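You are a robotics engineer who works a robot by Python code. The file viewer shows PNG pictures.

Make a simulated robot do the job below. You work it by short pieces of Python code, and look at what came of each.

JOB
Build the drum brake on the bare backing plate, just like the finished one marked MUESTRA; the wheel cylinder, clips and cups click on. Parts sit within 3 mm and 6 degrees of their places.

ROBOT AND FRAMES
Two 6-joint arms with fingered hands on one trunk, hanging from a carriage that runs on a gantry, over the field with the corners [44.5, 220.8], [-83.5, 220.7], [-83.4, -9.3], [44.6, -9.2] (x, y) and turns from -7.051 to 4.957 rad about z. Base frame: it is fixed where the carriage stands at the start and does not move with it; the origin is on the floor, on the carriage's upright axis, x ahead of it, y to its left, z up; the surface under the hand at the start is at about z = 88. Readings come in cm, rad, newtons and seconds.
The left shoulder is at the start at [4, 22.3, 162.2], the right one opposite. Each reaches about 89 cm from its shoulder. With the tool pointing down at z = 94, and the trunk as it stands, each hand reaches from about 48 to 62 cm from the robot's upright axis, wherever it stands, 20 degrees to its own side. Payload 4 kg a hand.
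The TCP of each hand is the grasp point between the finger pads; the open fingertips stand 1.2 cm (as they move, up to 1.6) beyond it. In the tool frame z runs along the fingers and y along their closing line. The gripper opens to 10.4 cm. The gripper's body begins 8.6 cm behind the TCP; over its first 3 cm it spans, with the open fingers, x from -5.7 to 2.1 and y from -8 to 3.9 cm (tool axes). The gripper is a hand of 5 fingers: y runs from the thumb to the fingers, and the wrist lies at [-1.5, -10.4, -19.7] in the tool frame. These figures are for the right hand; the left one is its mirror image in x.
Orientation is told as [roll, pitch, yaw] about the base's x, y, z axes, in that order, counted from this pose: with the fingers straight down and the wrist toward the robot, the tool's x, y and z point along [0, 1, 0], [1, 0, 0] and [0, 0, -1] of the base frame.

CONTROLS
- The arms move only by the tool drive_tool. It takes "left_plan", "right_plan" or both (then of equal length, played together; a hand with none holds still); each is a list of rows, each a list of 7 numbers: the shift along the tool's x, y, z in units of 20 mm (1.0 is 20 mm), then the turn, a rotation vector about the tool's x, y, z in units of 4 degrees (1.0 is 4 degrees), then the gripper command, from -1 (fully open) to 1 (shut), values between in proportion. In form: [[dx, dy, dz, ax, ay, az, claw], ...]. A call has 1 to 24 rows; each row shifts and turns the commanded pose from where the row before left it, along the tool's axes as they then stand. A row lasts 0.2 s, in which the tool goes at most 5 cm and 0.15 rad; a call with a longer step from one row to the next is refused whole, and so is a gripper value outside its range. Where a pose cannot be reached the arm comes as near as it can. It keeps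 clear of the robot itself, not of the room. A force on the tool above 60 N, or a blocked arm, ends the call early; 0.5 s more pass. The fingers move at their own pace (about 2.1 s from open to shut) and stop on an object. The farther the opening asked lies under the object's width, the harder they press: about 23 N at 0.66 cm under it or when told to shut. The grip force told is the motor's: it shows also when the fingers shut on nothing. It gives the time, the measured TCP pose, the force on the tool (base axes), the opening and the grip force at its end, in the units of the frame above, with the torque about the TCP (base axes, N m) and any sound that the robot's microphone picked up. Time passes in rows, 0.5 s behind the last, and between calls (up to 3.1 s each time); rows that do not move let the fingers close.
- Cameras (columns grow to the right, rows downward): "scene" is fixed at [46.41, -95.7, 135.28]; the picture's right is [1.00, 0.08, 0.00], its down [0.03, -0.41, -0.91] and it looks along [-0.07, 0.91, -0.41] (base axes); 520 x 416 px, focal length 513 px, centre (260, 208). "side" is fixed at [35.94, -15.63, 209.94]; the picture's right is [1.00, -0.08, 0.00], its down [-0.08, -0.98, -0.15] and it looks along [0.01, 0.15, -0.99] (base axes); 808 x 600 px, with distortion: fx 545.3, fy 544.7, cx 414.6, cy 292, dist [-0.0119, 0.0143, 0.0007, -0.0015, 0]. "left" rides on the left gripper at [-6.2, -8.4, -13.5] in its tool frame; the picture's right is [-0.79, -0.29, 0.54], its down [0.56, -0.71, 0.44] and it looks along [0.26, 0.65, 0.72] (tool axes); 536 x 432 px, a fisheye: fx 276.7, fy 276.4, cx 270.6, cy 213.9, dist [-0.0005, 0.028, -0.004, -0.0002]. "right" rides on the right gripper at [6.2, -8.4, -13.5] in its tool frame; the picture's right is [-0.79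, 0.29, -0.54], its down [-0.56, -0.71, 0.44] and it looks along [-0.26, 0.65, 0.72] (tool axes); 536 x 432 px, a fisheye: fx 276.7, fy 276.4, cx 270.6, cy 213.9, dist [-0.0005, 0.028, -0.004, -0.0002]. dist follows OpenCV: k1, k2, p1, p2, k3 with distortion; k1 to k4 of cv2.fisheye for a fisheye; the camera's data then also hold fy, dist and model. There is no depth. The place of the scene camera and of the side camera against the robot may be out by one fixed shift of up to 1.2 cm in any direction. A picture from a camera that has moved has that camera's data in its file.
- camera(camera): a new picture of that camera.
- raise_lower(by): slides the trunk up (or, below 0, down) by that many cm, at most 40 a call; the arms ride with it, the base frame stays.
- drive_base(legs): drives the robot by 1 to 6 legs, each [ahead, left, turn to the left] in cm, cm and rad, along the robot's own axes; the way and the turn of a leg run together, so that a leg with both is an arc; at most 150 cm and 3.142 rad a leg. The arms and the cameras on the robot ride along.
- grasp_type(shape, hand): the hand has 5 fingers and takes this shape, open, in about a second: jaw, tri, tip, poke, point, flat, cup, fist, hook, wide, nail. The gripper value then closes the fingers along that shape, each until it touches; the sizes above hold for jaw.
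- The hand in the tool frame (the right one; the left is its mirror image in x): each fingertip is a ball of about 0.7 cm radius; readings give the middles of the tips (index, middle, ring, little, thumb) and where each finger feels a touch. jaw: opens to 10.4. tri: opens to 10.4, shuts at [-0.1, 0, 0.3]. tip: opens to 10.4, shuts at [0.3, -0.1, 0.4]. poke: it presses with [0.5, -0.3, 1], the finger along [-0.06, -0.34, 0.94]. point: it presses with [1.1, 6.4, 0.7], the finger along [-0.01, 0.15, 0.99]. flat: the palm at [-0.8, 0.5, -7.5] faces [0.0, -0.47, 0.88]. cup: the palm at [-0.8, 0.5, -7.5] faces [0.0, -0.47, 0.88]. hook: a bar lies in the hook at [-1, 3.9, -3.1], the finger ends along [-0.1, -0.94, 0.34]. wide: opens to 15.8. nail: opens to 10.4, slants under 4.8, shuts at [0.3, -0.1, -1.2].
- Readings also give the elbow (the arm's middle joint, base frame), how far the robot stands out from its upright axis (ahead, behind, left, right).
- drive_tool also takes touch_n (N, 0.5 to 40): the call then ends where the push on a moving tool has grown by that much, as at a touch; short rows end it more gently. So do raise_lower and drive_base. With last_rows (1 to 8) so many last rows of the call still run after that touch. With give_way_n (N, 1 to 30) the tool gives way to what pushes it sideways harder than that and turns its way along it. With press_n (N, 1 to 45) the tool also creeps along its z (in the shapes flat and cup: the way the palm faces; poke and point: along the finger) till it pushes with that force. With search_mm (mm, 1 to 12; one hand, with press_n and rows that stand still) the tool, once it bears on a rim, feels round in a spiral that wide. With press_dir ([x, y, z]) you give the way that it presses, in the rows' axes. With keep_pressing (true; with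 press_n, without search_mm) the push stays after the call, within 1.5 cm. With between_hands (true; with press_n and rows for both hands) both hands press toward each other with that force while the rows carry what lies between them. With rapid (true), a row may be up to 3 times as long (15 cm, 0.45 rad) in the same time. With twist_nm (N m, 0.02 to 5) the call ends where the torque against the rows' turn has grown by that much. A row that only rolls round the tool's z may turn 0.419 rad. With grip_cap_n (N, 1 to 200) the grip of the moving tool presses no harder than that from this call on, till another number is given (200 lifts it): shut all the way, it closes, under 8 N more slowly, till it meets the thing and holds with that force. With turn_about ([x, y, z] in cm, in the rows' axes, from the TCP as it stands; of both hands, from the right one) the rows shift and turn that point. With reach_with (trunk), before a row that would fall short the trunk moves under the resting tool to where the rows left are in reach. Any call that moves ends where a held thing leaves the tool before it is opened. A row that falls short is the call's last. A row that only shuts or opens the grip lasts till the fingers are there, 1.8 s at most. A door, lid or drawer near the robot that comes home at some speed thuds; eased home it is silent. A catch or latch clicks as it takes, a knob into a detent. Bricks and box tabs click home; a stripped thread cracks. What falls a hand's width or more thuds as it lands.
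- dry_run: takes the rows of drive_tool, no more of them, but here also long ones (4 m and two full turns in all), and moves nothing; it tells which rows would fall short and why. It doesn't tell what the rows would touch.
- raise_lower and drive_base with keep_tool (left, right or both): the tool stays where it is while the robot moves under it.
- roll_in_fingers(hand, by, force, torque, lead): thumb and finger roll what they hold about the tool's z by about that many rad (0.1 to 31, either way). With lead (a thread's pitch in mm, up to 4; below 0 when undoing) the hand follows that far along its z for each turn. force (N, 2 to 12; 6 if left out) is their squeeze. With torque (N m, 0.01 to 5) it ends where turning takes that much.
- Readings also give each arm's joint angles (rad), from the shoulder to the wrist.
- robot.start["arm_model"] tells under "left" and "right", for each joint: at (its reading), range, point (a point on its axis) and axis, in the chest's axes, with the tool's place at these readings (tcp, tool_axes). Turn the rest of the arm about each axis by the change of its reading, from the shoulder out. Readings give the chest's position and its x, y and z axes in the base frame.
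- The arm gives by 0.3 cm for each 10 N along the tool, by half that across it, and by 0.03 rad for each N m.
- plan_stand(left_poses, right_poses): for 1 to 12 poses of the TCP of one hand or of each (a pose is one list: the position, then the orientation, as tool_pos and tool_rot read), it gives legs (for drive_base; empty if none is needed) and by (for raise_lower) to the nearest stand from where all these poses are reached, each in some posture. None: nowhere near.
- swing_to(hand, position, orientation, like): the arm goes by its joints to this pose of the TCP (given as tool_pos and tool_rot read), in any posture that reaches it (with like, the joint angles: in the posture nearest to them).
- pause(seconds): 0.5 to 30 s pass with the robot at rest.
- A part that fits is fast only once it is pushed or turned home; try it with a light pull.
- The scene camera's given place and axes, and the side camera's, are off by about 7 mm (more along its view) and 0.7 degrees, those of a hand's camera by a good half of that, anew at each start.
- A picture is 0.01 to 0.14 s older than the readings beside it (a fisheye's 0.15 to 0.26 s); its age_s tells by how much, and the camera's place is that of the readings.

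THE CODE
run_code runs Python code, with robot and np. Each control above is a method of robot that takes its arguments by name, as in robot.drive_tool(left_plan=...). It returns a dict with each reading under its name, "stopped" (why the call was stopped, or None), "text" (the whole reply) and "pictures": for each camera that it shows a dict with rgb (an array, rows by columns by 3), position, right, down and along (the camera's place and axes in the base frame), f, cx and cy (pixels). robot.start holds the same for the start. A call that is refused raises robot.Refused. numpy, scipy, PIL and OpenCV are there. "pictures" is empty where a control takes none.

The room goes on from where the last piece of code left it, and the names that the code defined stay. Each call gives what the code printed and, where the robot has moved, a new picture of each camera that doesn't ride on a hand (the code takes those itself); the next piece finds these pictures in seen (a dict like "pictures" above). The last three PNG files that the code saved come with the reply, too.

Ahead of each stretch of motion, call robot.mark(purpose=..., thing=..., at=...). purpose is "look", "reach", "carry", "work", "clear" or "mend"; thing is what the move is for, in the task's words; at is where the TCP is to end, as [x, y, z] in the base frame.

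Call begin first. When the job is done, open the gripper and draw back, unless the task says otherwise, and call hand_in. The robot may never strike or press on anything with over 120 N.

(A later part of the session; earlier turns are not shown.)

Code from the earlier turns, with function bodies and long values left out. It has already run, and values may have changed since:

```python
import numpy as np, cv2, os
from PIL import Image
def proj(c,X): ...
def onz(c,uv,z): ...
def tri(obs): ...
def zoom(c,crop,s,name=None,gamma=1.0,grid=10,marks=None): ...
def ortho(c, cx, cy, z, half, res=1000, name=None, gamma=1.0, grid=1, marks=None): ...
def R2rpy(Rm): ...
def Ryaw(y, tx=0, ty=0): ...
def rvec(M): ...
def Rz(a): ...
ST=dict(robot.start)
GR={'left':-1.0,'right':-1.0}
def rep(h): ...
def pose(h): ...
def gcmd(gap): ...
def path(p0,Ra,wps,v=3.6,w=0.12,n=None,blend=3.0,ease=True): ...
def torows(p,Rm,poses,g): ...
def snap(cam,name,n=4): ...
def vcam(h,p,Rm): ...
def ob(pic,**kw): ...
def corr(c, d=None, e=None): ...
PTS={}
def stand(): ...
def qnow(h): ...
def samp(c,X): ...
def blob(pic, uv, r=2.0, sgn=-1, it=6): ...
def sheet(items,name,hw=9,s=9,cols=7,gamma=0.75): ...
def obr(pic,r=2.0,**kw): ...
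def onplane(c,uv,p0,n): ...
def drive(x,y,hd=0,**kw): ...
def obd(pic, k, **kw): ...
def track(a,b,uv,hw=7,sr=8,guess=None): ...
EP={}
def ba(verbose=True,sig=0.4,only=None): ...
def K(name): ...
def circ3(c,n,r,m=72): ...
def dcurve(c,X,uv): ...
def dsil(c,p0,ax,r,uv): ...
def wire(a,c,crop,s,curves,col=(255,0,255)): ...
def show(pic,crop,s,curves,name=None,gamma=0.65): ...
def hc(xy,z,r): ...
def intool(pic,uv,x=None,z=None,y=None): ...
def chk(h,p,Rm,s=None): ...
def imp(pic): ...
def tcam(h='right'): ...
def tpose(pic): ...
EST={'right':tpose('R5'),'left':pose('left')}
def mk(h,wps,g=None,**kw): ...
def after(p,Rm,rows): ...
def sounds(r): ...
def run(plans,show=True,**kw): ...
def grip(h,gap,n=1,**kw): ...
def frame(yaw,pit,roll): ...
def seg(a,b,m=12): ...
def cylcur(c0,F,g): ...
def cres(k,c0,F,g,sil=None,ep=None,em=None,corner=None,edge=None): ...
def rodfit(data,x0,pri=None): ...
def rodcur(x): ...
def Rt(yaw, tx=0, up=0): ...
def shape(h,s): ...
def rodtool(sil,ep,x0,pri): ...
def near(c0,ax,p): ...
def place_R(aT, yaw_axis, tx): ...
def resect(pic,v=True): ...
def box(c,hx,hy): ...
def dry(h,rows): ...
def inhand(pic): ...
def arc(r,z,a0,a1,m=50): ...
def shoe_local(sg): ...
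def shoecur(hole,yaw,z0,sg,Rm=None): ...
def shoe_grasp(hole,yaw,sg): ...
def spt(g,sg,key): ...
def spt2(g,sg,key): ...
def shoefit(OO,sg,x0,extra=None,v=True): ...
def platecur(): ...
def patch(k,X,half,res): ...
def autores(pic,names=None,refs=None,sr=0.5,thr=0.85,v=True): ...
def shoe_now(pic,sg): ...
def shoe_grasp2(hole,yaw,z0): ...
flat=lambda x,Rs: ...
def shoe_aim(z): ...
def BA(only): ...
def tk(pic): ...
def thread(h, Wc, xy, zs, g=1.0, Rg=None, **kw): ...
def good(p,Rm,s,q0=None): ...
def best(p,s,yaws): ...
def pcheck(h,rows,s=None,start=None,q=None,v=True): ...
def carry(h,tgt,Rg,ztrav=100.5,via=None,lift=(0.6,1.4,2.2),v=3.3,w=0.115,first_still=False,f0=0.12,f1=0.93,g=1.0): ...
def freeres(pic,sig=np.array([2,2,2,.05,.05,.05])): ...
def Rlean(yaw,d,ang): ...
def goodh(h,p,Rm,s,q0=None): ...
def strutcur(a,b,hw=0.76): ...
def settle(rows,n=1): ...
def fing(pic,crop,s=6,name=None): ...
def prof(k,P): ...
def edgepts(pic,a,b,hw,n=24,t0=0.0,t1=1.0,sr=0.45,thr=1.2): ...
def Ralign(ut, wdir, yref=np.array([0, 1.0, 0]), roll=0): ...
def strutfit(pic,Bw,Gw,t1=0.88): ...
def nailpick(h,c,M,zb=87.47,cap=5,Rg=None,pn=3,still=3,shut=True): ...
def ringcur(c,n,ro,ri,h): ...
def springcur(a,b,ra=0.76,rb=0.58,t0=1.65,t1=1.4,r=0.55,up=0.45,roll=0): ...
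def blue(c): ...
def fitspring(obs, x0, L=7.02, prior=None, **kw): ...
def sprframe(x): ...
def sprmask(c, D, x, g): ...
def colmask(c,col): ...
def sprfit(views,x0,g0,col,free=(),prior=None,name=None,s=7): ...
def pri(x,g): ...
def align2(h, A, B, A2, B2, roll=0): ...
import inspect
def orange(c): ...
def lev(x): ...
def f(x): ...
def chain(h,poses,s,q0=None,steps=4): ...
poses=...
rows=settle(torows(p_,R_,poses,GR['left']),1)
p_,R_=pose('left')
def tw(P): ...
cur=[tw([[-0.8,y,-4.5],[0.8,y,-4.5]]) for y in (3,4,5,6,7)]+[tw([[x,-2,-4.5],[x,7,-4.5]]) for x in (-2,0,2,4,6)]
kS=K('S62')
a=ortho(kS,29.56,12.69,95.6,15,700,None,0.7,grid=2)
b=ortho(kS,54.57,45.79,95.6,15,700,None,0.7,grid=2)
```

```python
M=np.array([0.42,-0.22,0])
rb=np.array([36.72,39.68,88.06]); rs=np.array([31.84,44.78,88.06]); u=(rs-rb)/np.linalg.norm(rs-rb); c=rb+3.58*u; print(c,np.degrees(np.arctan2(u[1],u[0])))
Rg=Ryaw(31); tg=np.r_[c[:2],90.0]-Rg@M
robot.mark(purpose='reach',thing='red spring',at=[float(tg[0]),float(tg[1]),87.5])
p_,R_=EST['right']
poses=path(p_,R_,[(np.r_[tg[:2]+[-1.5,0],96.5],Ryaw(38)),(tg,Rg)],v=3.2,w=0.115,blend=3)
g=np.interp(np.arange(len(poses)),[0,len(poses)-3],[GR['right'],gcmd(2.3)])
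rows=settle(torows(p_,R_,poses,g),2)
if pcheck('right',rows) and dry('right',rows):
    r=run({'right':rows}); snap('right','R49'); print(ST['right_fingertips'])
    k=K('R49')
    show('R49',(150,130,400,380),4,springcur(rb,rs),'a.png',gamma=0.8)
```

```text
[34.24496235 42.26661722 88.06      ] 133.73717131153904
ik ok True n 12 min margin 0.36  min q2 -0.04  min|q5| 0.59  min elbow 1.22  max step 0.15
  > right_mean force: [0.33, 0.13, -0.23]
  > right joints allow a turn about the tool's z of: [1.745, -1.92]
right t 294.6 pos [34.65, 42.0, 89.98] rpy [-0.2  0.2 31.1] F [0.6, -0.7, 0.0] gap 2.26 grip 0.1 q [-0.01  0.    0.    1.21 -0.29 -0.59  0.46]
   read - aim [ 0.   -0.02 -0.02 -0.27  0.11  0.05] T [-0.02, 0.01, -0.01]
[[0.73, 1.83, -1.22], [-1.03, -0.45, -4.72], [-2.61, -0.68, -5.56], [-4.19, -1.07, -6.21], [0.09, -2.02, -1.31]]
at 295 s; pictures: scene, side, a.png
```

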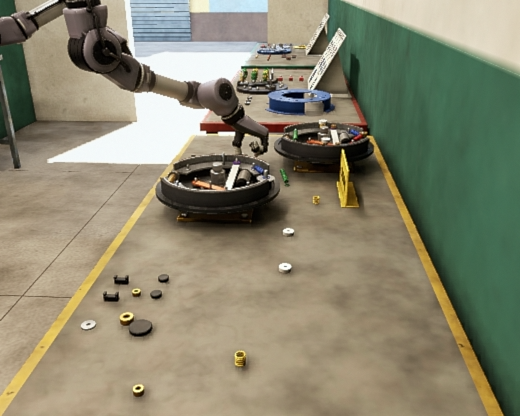

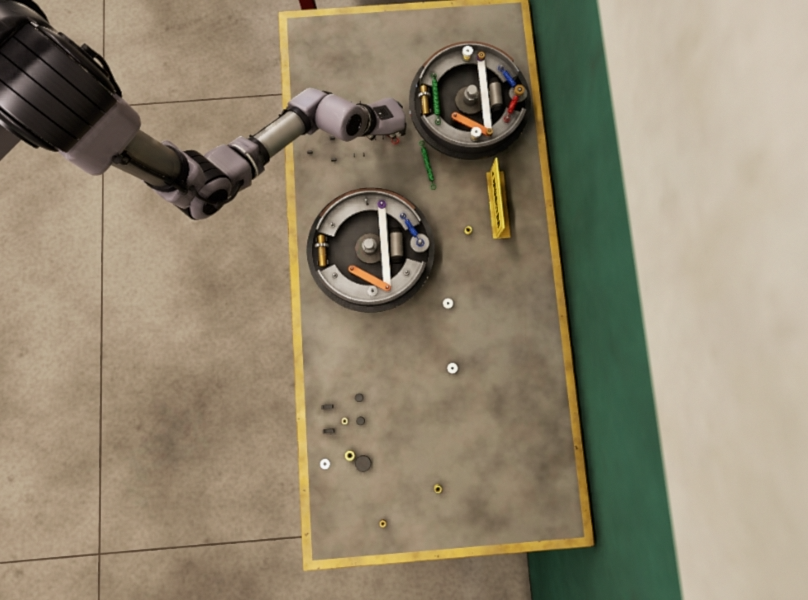

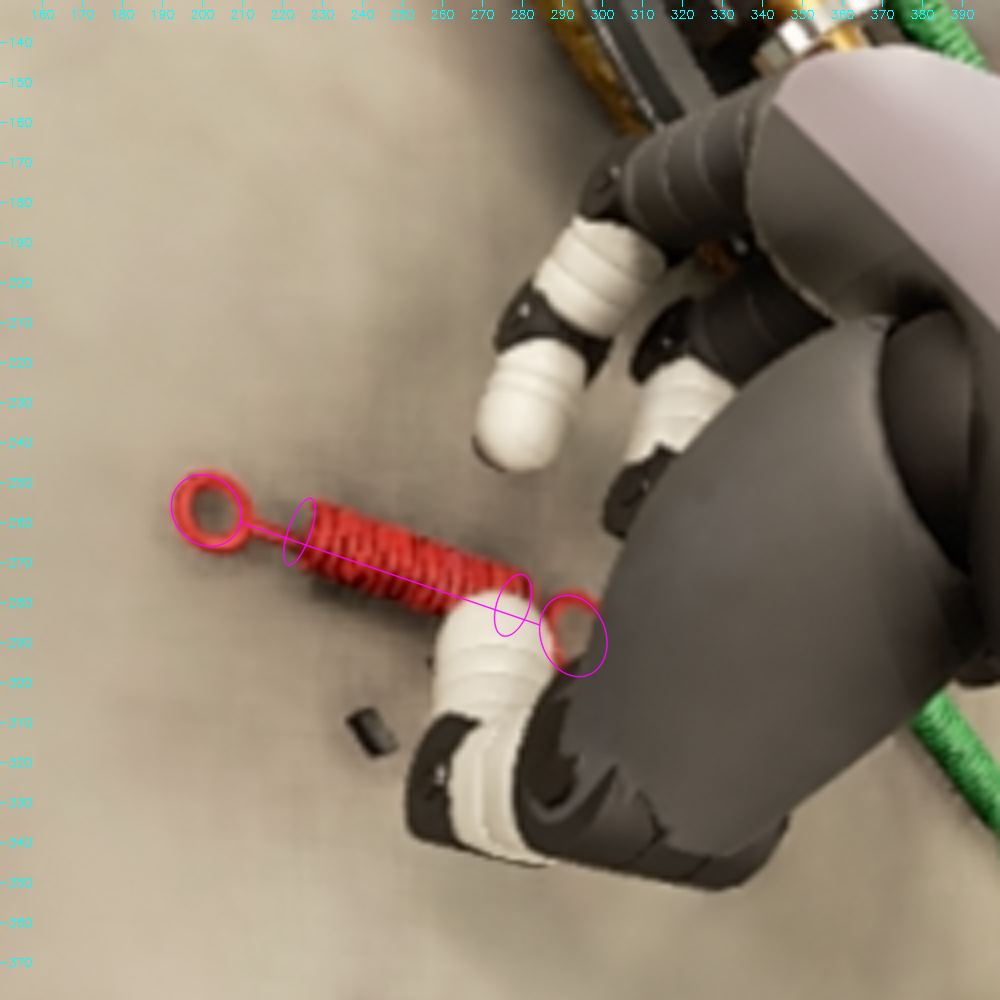

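```python
k=K('R49'); s_obs=onz(k,np.array([202.3,257.3]),88.06); print(s_obs-rs)
dc=(s_obs-rs)*0.7; tp=tpose('R49')[0]; print(tp-EST['right'][0])
c2=c+dc-(tp-EST['right'][0])
r=nailpick('right',c2,M,cap=6)
snap('right','R50'); zoom(K('R50'),(170,170,370,370),5,'a.png',0.8)
```

```text
[ 0.061141   -0.05419759  0.        ]
[-0.05200239 -0.17766186 -0.12163139]
  > right_touch: [-, -, -, -, [0.08, -2.78, -0.81]]
  > right joints allow a turn about the tool's z of: [1.571, -1.571]
  > right_mean force: [0.67, -0.25, 3.1]
  > right_touch: [-, -, -, -, [0.1, -2.88, -0.82]]
  > right joints allow a turn about the tool's z of: [1.571, -1.571]
right t 296.8 pos [34.66, 42.22, 87.84] rpy [-0.1  0.3 31.2] F [0.1, 0.1, 2.7] gap 2.27 grip 0.1 q [ 0.03  0.    0.    1.08 -0.33 -0.51  0.5 ]
   read - aim [-0.08  0.06  0.12 -0.23  0.26  0.17] T [-0.04, 0.07, 0.03]
[None, None, None, None, [0.1, -2.88, -0.82]]
  > right_touch: [[0.46, 0.25, -1.06], -, -, -, [0.03, -1.0, -1.09]]
  > right joints allow a turn about the tool's z of: [1.571, -1.571]
right t 298.9 pos [34.61, 42.26, 87.64] rpy [-0.1  0.2 30.9] F [-0.5, 0.7, 2.8] gap 0.77 grip 6.6 q [ 0.03  0.    0.    1.08 -0.34 -0.5   0.51]
   read - aim [-0.05  0.04 -0.2   0.09 -0.15 -0.23] T [-0.01, 0.02, -0.05]
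[[0.75, 0.85, -1.21], [-0.96, -0.44, -5.58], [-2.69, -0.45, -6.28], [-4.36, -0.8, -6.75], [0.14, -1.49, -1.39]] [[0.46, 0.25, -1.06], None, None, None, [0.03, -1.0, -1.09]]
at 299 s; pictures: scene, side, a.png
```

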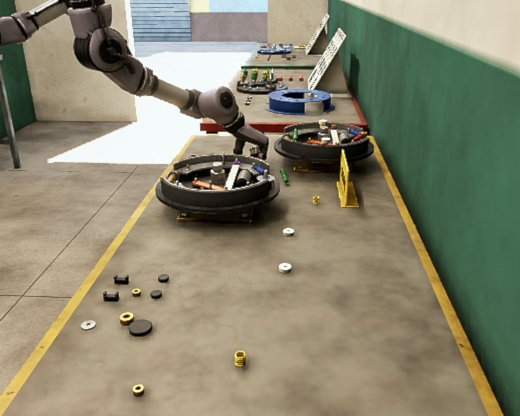

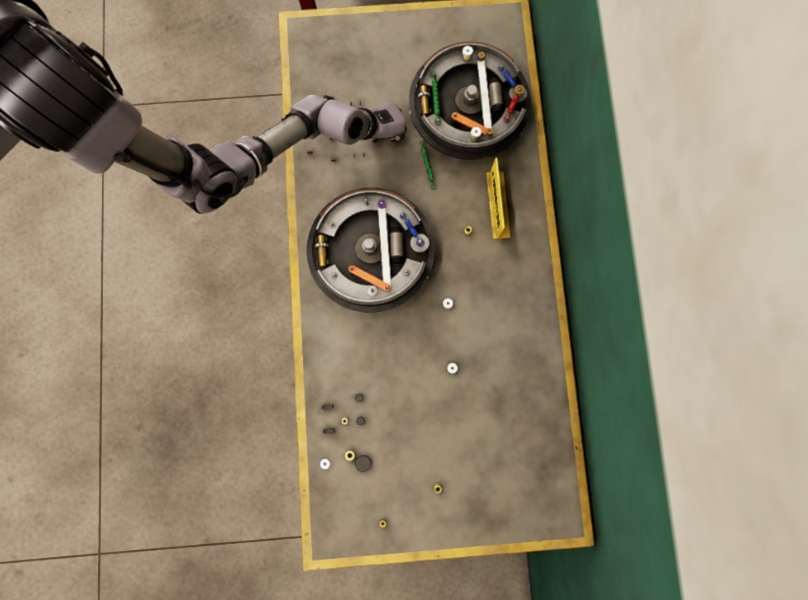

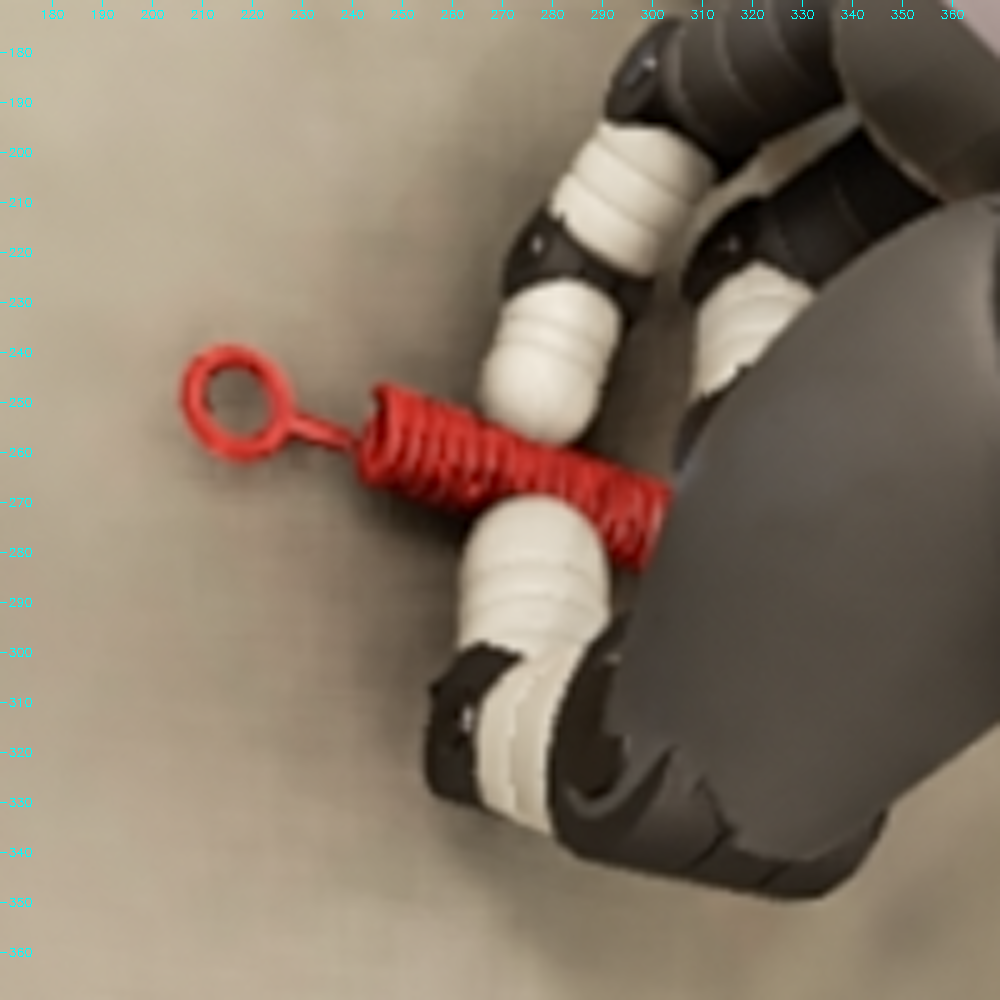

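```python
an=PTS['anchor']; dt=PTS['dk_top']; u2=(dt-an)*[1,1,0]; L2=np.linalg.norm(u2); u2/=L2; print(L2,np.degrees(np.arctan2(u2[1],u2[0])))
Rg=Ryaw(139.5); cc=an+3.6*u2; tg=np.r_[cc[:2],98.3]-Rg@np.array([0.27,-0.35,0])
robot.mark(purpose='carry',thing='red spring',at=[float(tg[0]),float(tg[1]),96.0])
EST['right']=pose('right')
rows=settle(carry('right',tg,Rg,ztrav=101.0,v=3.2,w=0.115),2)
if pcheck('right',rows) and dry('right',rows):
    r=run({'right':rows}); print(r.get('right_touch'))
    snap('right','R51'); snap('side','S63'); snap('scene','C65')
    zoom(K('R51'),(0,0,536,432),2,'a.png',0.7,grid=20)
```

```text
7.091692875060203 -117.80938983539829
ik ok True n 25 min margin 0.40  min q2 0.00  min|q5| 0.53  min elbow 1.12  max step 0.19
  > right_touch: [[0.33, 0.33, -0.68], -, -, -, [0.16, -0.79, -0.76]]
  > right joints allow a turn about the tool's z of: [1.222, -1.047]
  > right_mean force: [-0.13, -0.05, 0.04]
  > right_touch: [[0.28, 0.26, -0.61], -, -, -, [0.27, -0.84, -0.77]]
  > right joints allow a turn about the tool's z of: [1.222, -1.047]
right t 304.4 pos [38.83, 9.84, 98.21] rpy [-4.000e-01  1.000e-01  1.393e+02] F [-0.6, 0.5, 0.3] gap 0.5 grip 3.4 q [-0.12  0.88  0.    1.13  1.56 -1.49 -2.13]
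   read - aim [ 0.28 -0.13 -0.09  0.27 -0.3  -0.21] T [-0.01, 0.01, -0.04]
[[0.28, 0.26, -0.61], None, None, None, [0.27, -0.84, -0.77]]
at 304 s; pictures: scene, side, a.png
```

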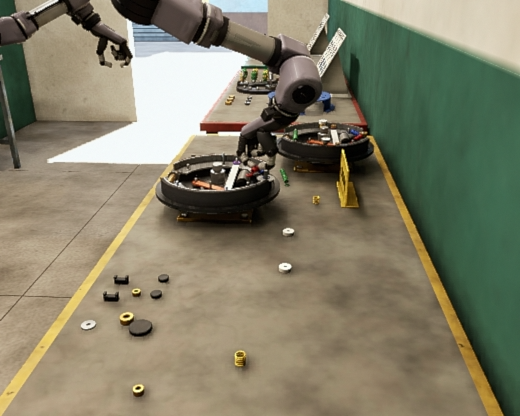

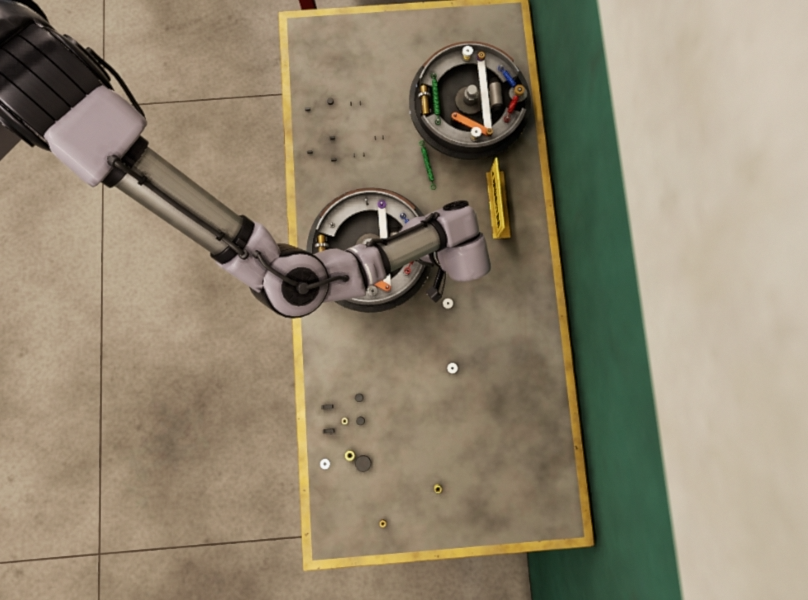

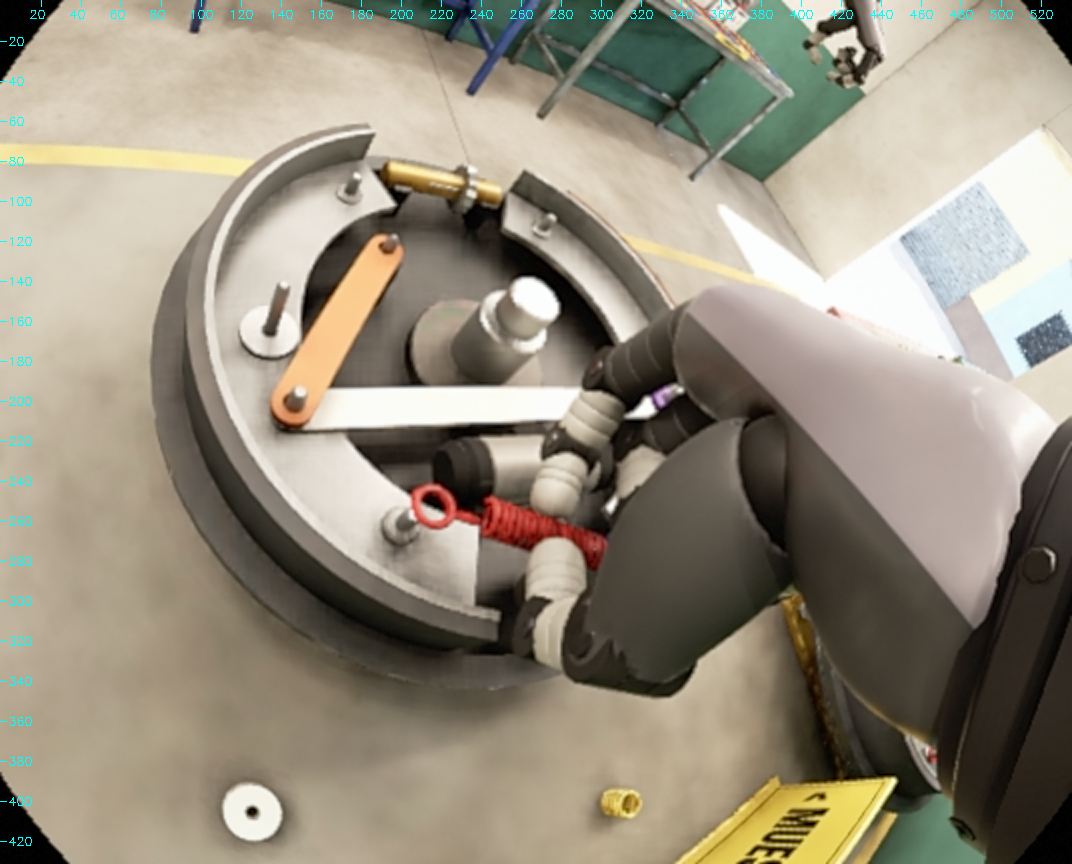

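```python
k=K('R51')
nm=['pinR','dk_top','rd_low','dk_low','post','dk_strut','spindle','cupA']
sheet([('R51',n,proj(k,PTS[n])[0]) for n in nm],'sh.png',cols=8)
a=zoom(K('R50'),(195,225,315,300),8,None,0.8); b=zoom(K('R51'),(195,225,315,300),8,None,0.8); Image.fromarray(np.vstack([a,b])).save('a.png')
a=zoom(K('C65'),(235,150,280,190),18,None,0.7); b=zoom(K('S63'),(390,250,430,290),18,None,0.7); Image.fromarray(np.hstack([a,b])).save('b.png')
print(ST['right_fingertips'])
```

```text
[[0.65, 0.84, -1.16], [-1.0, -0.35, -5.46], [-2.66, -0.6, -6.03], [-4.21, -0.77, -6.72], [-0.02, -1.34, -1.25]]
at 304 s; pictures: sh.png, a.png, b.png
```

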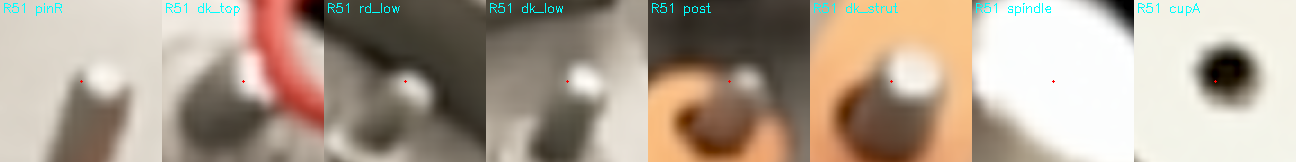

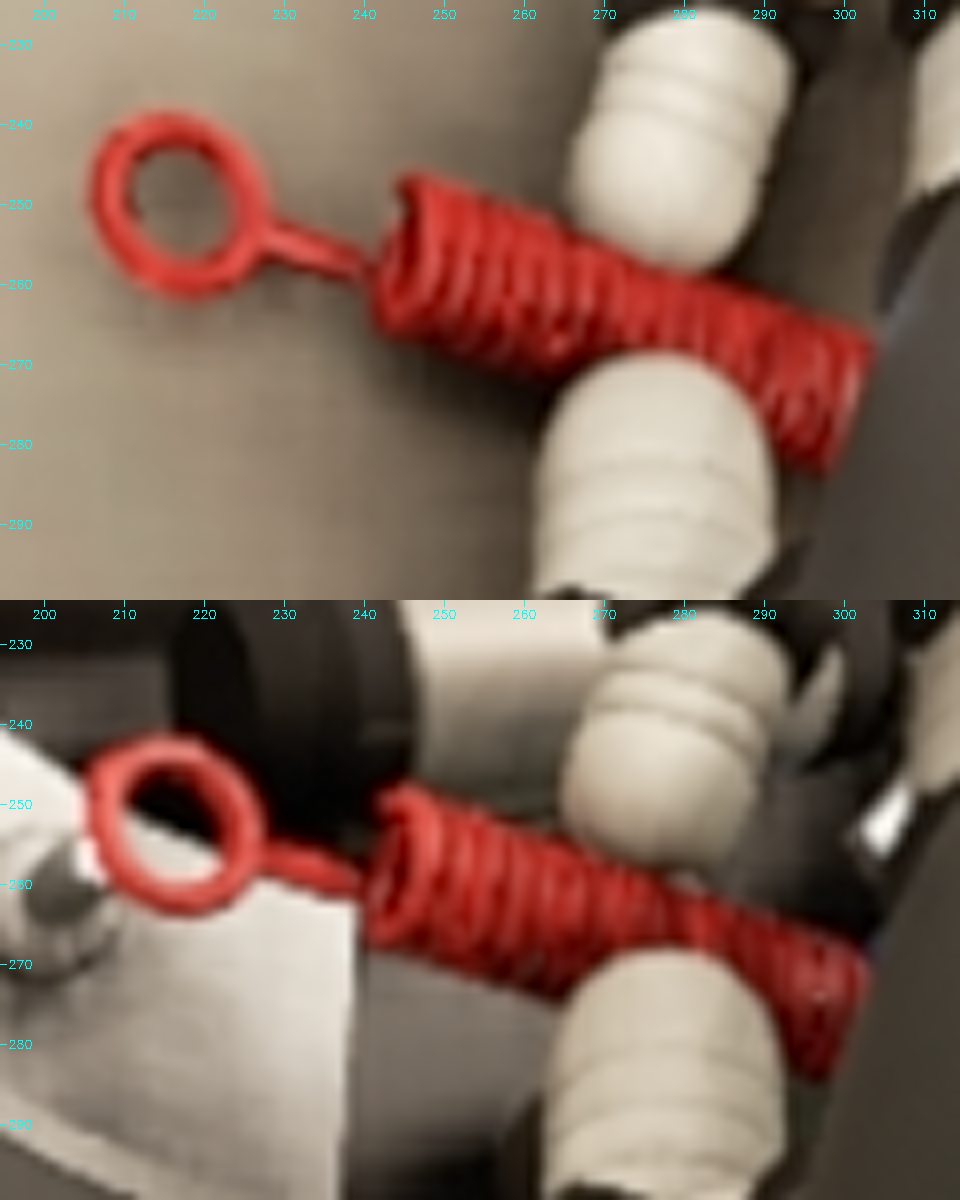

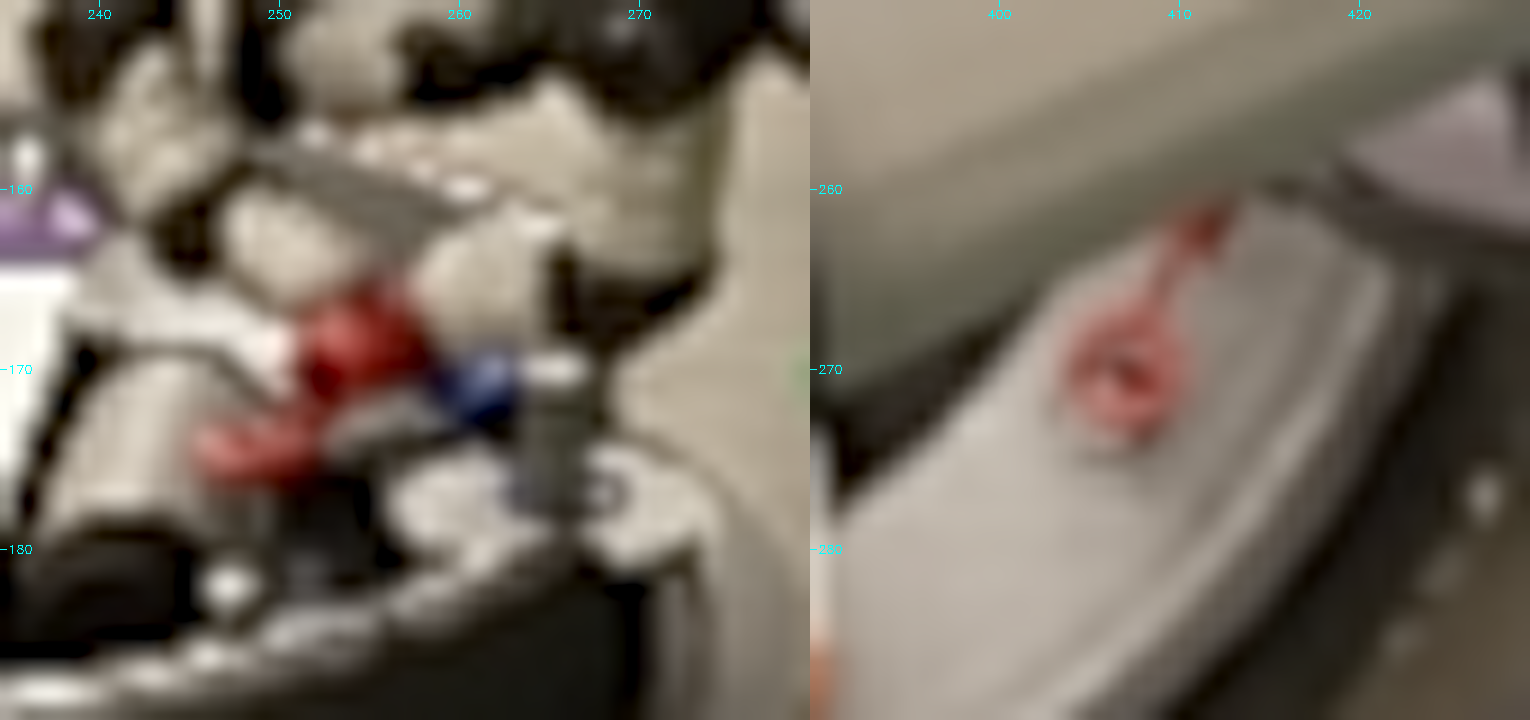

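```python
obd('R51',k,pinR=(22,-1),dk_top=(17,-5),rd_low=(8,8),dk_low=(18,-3),post=(16,-3),dk_strut=(22,-7),cupA=(12,-7))
ob('R51',spindle=(266.8,149.3))
resect('R51'); kR=K('R51'); kS=K('S63'); kC=K('C65'); print(tpose('R51')[0],pose('right')[0])
sm,res=tri([(kR,np.array([216.3,252.6])),(kS,np.array([406.8,269.9])),(kC,np.array([248.9,174.4]))]); print(sm,res)
print(proj(kC,PTS['dk_top']),proj(kC,PTS['anchor']))
p_,R_=tpose('R51'); cen=p_+R_@np.array([0.275,-0.29,-0.69]); print(cen)
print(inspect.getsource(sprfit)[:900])
```

```text
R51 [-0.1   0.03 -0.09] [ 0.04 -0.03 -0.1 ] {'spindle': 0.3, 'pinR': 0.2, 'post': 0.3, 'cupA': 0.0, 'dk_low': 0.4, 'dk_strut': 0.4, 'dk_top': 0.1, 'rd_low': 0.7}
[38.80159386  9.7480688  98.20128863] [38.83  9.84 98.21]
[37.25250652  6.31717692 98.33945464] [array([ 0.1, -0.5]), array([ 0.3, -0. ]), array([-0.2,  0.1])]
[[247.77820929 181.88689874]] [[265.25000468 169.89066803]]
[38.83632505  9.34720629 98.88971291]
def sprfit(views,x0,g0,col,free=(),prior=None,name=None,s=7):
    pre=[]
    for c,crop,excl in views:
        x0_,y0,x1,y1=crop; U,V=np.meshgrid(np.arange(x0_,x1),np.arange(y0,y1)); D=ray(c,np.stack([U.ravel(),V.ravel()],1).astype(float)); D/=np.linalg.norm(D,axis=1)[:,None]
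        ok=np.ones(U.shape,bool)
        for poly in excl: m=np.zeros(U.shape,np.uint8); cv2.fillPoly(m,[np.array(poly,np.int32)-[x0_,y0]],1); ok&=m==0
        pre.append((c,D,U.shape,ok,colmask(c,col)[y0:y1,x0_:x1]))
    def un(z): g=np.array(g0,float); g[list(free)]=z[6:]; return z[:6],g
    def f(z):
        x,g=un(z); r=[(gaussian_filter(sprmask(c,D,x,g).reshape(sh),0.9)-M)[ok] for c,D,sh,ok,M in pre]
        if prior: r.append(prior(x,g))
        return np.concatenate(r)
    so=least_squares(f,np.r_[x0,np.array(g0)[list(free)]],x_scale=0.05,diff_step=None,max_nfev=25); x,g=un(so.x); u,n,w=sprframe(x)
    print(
at 304 s; pictures: none, as the robot has not moved
```

```python
G0=[7.04,0.73,0.55,0.12,1.65,1.4,0.57,0.45]
hd=np.radians(-117.8); x0=np.r_[sm-7.04*np.array([np.cos(hd),np.sin(hd),0]),hd,0,0]
thumb=[(262,300),(262,280),(266,271),(272,267),(280,267),(288,272),(293,282),(293,300)]
palm=[(305,262),(297,286),(292,300),(320,300),(320,250)]
idx=[(264,225),(264,250),(270,257),(280,259),(288,253),(293,225)]
views=[(kR,(198,232,312,292),[thumb,palm,idx]),(kS,(399,261,416,277),[[(399,261),(399,266),(410,260),(416,258),(416,255)]]),(kC,(242,166,259,180),[[(242,160),(242,167),(251,168),(254,165),(259,166),(259,160)]])]
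def prior(x,g):
    u,n,w=sprframe(x); d=cen-(x[:3]+g[7]*w); return np.array([(d@n)/0.15,(d@w)/0.3,x[5]/0.3])
x,g=sprfit(views,x0,G0,'r',prior=prior,name='a.png',s=7)
u,n,w=sprframe(x); Bg=x[:3]; Sm=Bg+g[0]*u; print('tool',R_.T@(Bg-p_),R_.T@(Sm-p_),R_.T@(Bg+3.6*u+0.45*w-p_))
```

```text
cost 80.4 big [40.3  12.58 98.51] small [37.31  6.21 98.55] hd,pitch,roll [-115.1    0.3   -2.4] geom [7.04 0.73 0.55 0.12 1.65 1.4  0.57 0.45]
tool [-3.129241    0.71228236 -0.28715126] [ 3.65189865 -1.17706583 -0.3771977 ] [ 0.32704984 -0.27313256 -0.78264194]
at 304 s; pictures: a.png
```

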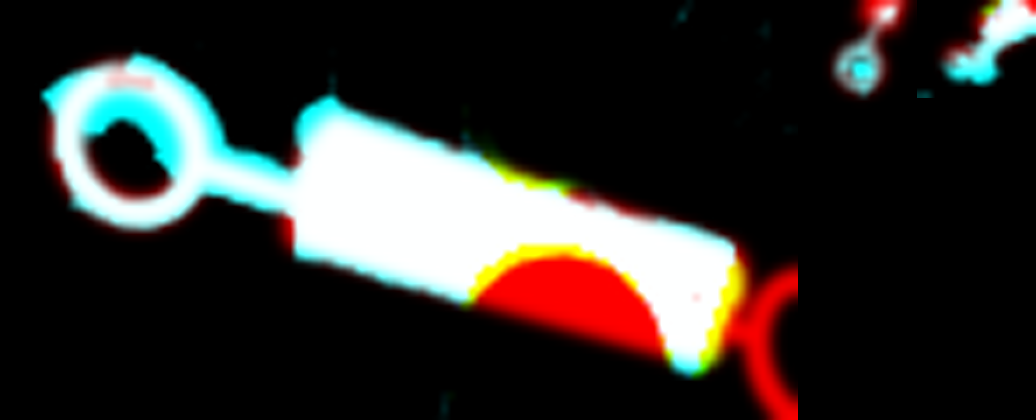

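```python
def prior(x,g):
    u,n,w=sprframe(x); d=cen-(x[:3]+g[7]*w); return np.r_[(d@n)/0.06,(d@w)/0.2,x[5]/0.3,(x[:3]+g[0]*u-sm)/0.015]
x,g=sprfit(views,x,G0,'r',prior=prior)
u,n,w=sprframe(x); Bg=x[:3]; Sm=Bg+g[0]*u
EST['right']=tpose('R51'); p_,R_=EST['right']
SPt=[R_.T@(Bg-p_),R_.T@(Sm-p_)]; print(SPt)
a2=np.r_[an[:2],97.5]; b2=np.r_[dt[:2],97.3]
for rl in (8,-8):
    pg,Rg=align2('right',Bg,Sm,a2,b2,roll=rl); print(rl,pg,np.degrees(R2rpy(Rg)),'thumb z',(pg+Rg@np.array([0.1,-2.5,-0.82])).round(2),'index',(pg+Rg@np.array([1.0,3.2,-0.9])).round(2))
```

```text
cost 81.0 big [40.41 12.6  98.73] small [37.25  6.32 98.34] hd,pitch,roll [-116.7   -3.2   -3.1] geom [7.04 0.73 0.55 0.12 1.65 1.4  0.57 0.45]
[array([-3.21450962,  0.6352624 , -0.4997958 ]), array([ 3.60954424, -1.06308525, -0.16888169])]
8 [38.68582104  9.84515396 97.041648  ] [ -0.99276383   8.32510082 137.82931494] thumb z [40.35  8.18 98.21] index [35.56 11.3  97.45]
-8 [38.59998566  9.8890266  97.08559404] [  2.89583013  -7.19160288 138.32215378] thumb z [40.49  8.13 97.59] index [35.68 11.21 98.43]
at 304 s; pictures: none, as the robot has not moved
```

```python
pg,Rg=align2('right',Bg,Sm,np.r_[an[:2],97.6],np.r_[dt[:2],97.25],roll=8)
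rows=settle(mk('right',[(pg,Rg)],n=4),2)
if pcheck('right',rows):
    r=run({'right':rows},touch_n=2.5); print(r.get('right_touch'))
    snap('right','R52'); snap('side','S64'); snap('scene','C66')
    EP['R52']=EP['R51'].copy(); k=K('R52')
    nm=['pinR','dk_top','rd_low','dk_low','post','dk_strut','spindle','cupA']
    sheet([('R52',n,proj(k,PTS[n])[0]) for n in nm],'sh.png',cols=8)
    zoom(k,(185,215,315,310),8,'a.png',0.8)
    a=zoom(K('C66'),(235,155,280,195),18,None,0.7); b=zoom(K('S64'),(390,250,430,290),18,None,0.7); Image.fromarray(np.hstack([a,b])).save('b.png')
```

```text
ik ok True n 6 min margin 0.56  min q2 0.89  min|q5| 1.30  min elbow 1.17  max step 0.07
  > right_mean force: [0.17, -0.27, -0.49]
  > right_touch: [[0.26, 0.28, -0.66], -, -, -, [0.28, -0.8, -0.74]]
  > right joints allow a turn about the tool's z of: [1.047, -1.222]
right t 305.8 pos [38.7, 9.92, 97.28] rpy [ -2.1   8.  137.6] F [0.4, -0.3, -0.5] gap 0.5 grip 3.0 q [-0.25  0.89  0.    1.31  1.48 -1.31 -2.  ]
   read - aim [ 0.01  0.07  0.21 -0.04  0.12 -0.05] T [-0.02, -0.01, -0.05]
[[0.26, 0.28, -0.66], None, None, None, [0.28, -0.8, -0.74]]
at 306 s; pictures: scene, side, sh.png, a.png, b.png
```

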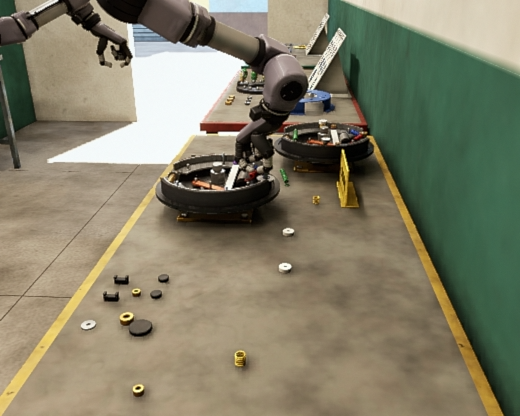

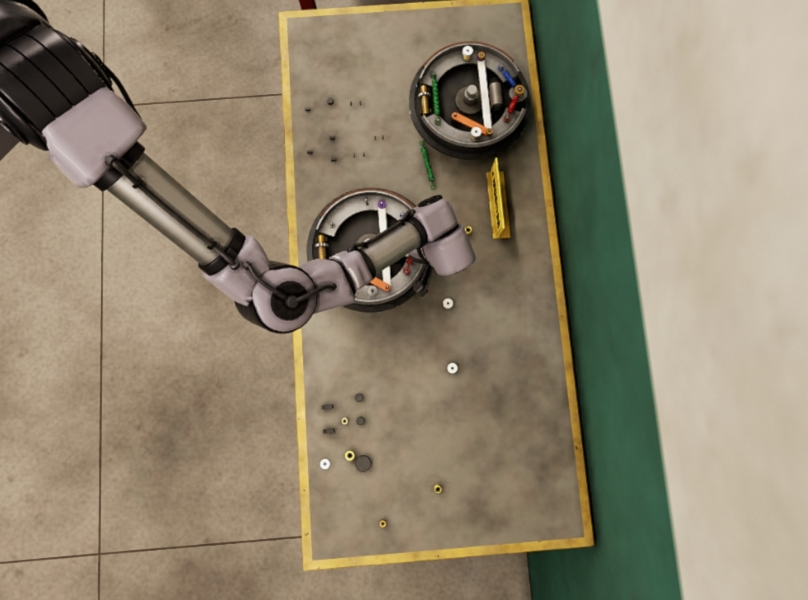

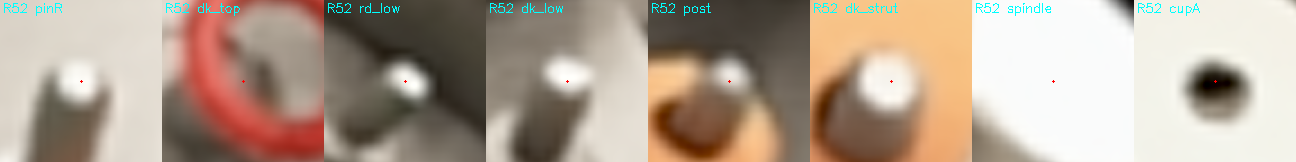

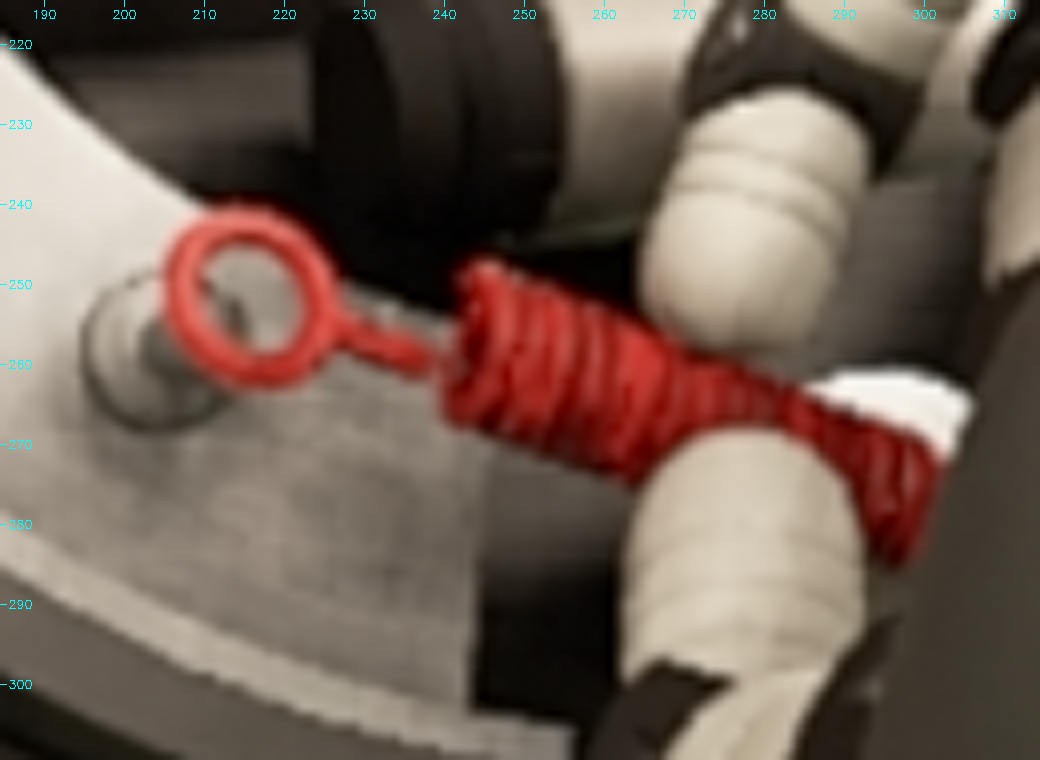

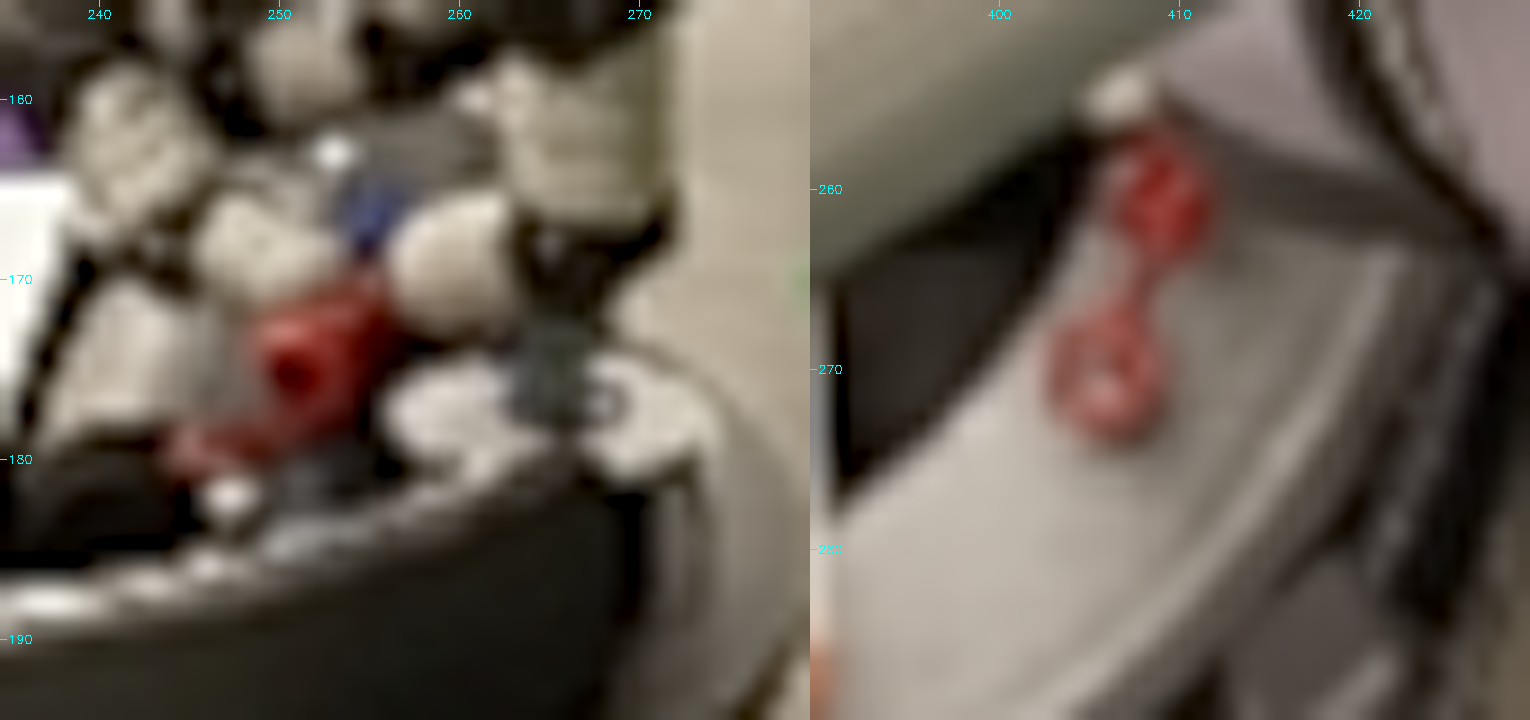

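```python
obd('R52',k,pinR=(-3,0),rd_low=(1,-1),dk_low=(0,-7),post=(0,-6),dk_strut=(-3,0),cupA=(3,10)); resect('R52')
kR=K('R52'); kS=K('S64'); kC=K('C66'); EST['right']=tpose('R52'); p_,R_=EST['right']
sm,res=tri([(kR,np.array([215.9,251.6])),(kS,np.array([405.8,270.2])),(kC,np.array([247.0,179.3]))]); print(p_,sm,res,p_+R_@SPt[1],p_+R_@SPt[0])
cen=p_+R_@np.array([0.27,-0.27,-0.70])
views=[(kR,(198,232,312,292),[thumb,palm,idx]),(kS,(399,256,416,277),[[(399,250),(399,258),(408,256),(416,259),(416,250)]])]
Bq=p_+R_@SPt[0]; uu=(sm-Bq)/np.linalg.norm(sm-Bq)
x,g=sprfit(views,np.r_[Bq,np.arctan2(uu[1],uu[0]),np.arcsin(uu[2]),0.1],G0,'r',prior=lambda x,g:prior(x,g)*[1,1,0.3,1,1,1],name='a.png')
```

```text
R52 [-0.13  0.02  0.01] [ 0.01 -0.05 -0.02] {'pinR': 0.2, 'post': 0.3, 'cupA': 0.2, 'dk_low': 0.3, 'dk_strut': 0.2, 'rd_low': 0.4}
[38.66273603  9.84443363 97.12097057] [36.92940785  6.48800585 97.18870146] [array([-0.2, -0.4]), array([-0.2,  0. ]), array([ 0.3, -0. ])] [36.99979258  6.46972356 97.30381464] [40.28822813 12.68513935 97.64498652]
cost 73.0 big [40.52 12.55 97.51] small [36.93  6.51 97.2 ] hd,pitch,roll [-120.7   -2.5   11.9] geom [7.04 0.73 0.55 0.12 1.65 1.4  0.57 0.45]
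at 306 s; pictures: a.png
```

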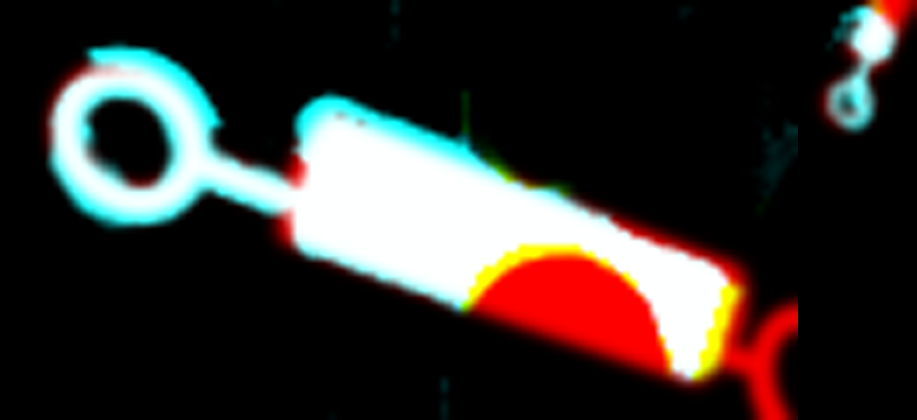

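```python
Bg=np.array([40.42,12.61,97.58]); Sm=np.array([36.93,6.5,97.2])
SPt=[R_.T@(Bg-p_),R_.T@(Sm-p_)]
pg,Rg=align2('right',Bg,Sm,np.r_[an[:2],97.5],np.r_[dt[:2],97.15]); print(pg-p_,np.degrees(rvec(Rg@R_.T)))
Wc=(SPt[0]+SPt[1])/2
r=thread('right',Wc,(an+dt)/2,[97.35,97.25,97.1,96.95,96.8,96.65,96.5,96.38,96.38],Rg=Rg,touch_n=2.2); print(r.get('right_touch'))
snap('right','R53'); snap('side','S65'); snap('scene','C67')
zoom(K('R53'),(185,215,315,310),8,'a.png',0.8)
a=zoom(K('C67'),(235,155,280,195),18,None,0.7); b=zoom(K('S65'),(390,250,430,290),18,None,0.7); Image.fromarray(np.hstack([a,b])).save('b.png')
```

```text
[-0.01458647  0.02787849 -0.0661346 ] [-0.23295513  0.12792041  1.92538828]
  > right_touch: [[0.14, 0.36, -0.62], -, -, -, [0.13, -0.84, -0.59]]
  > right joints allow a turn about the tool's z of: [1.222, -1.222]
right t 307.8 pos [38.61, 10.07, 96.0] rpy [ -1.7   7.6 140. ] F [0.6, 0.0, -0.5] gap 0.51 grip 3.1 q [-0.2   0.84  0.    1.25  1.43 -1.35 -2.06]
   read - aim [-0.04  0.2  -0.11  0.22  0.49  0.45] T [-0.01, 0.0, 0.01]
[[0.14, 0.36, -0.62], None, None, None, [0.13, -0.84, -0.59]]
at 308 s; pictures: scene, side, a.png, b.png
```

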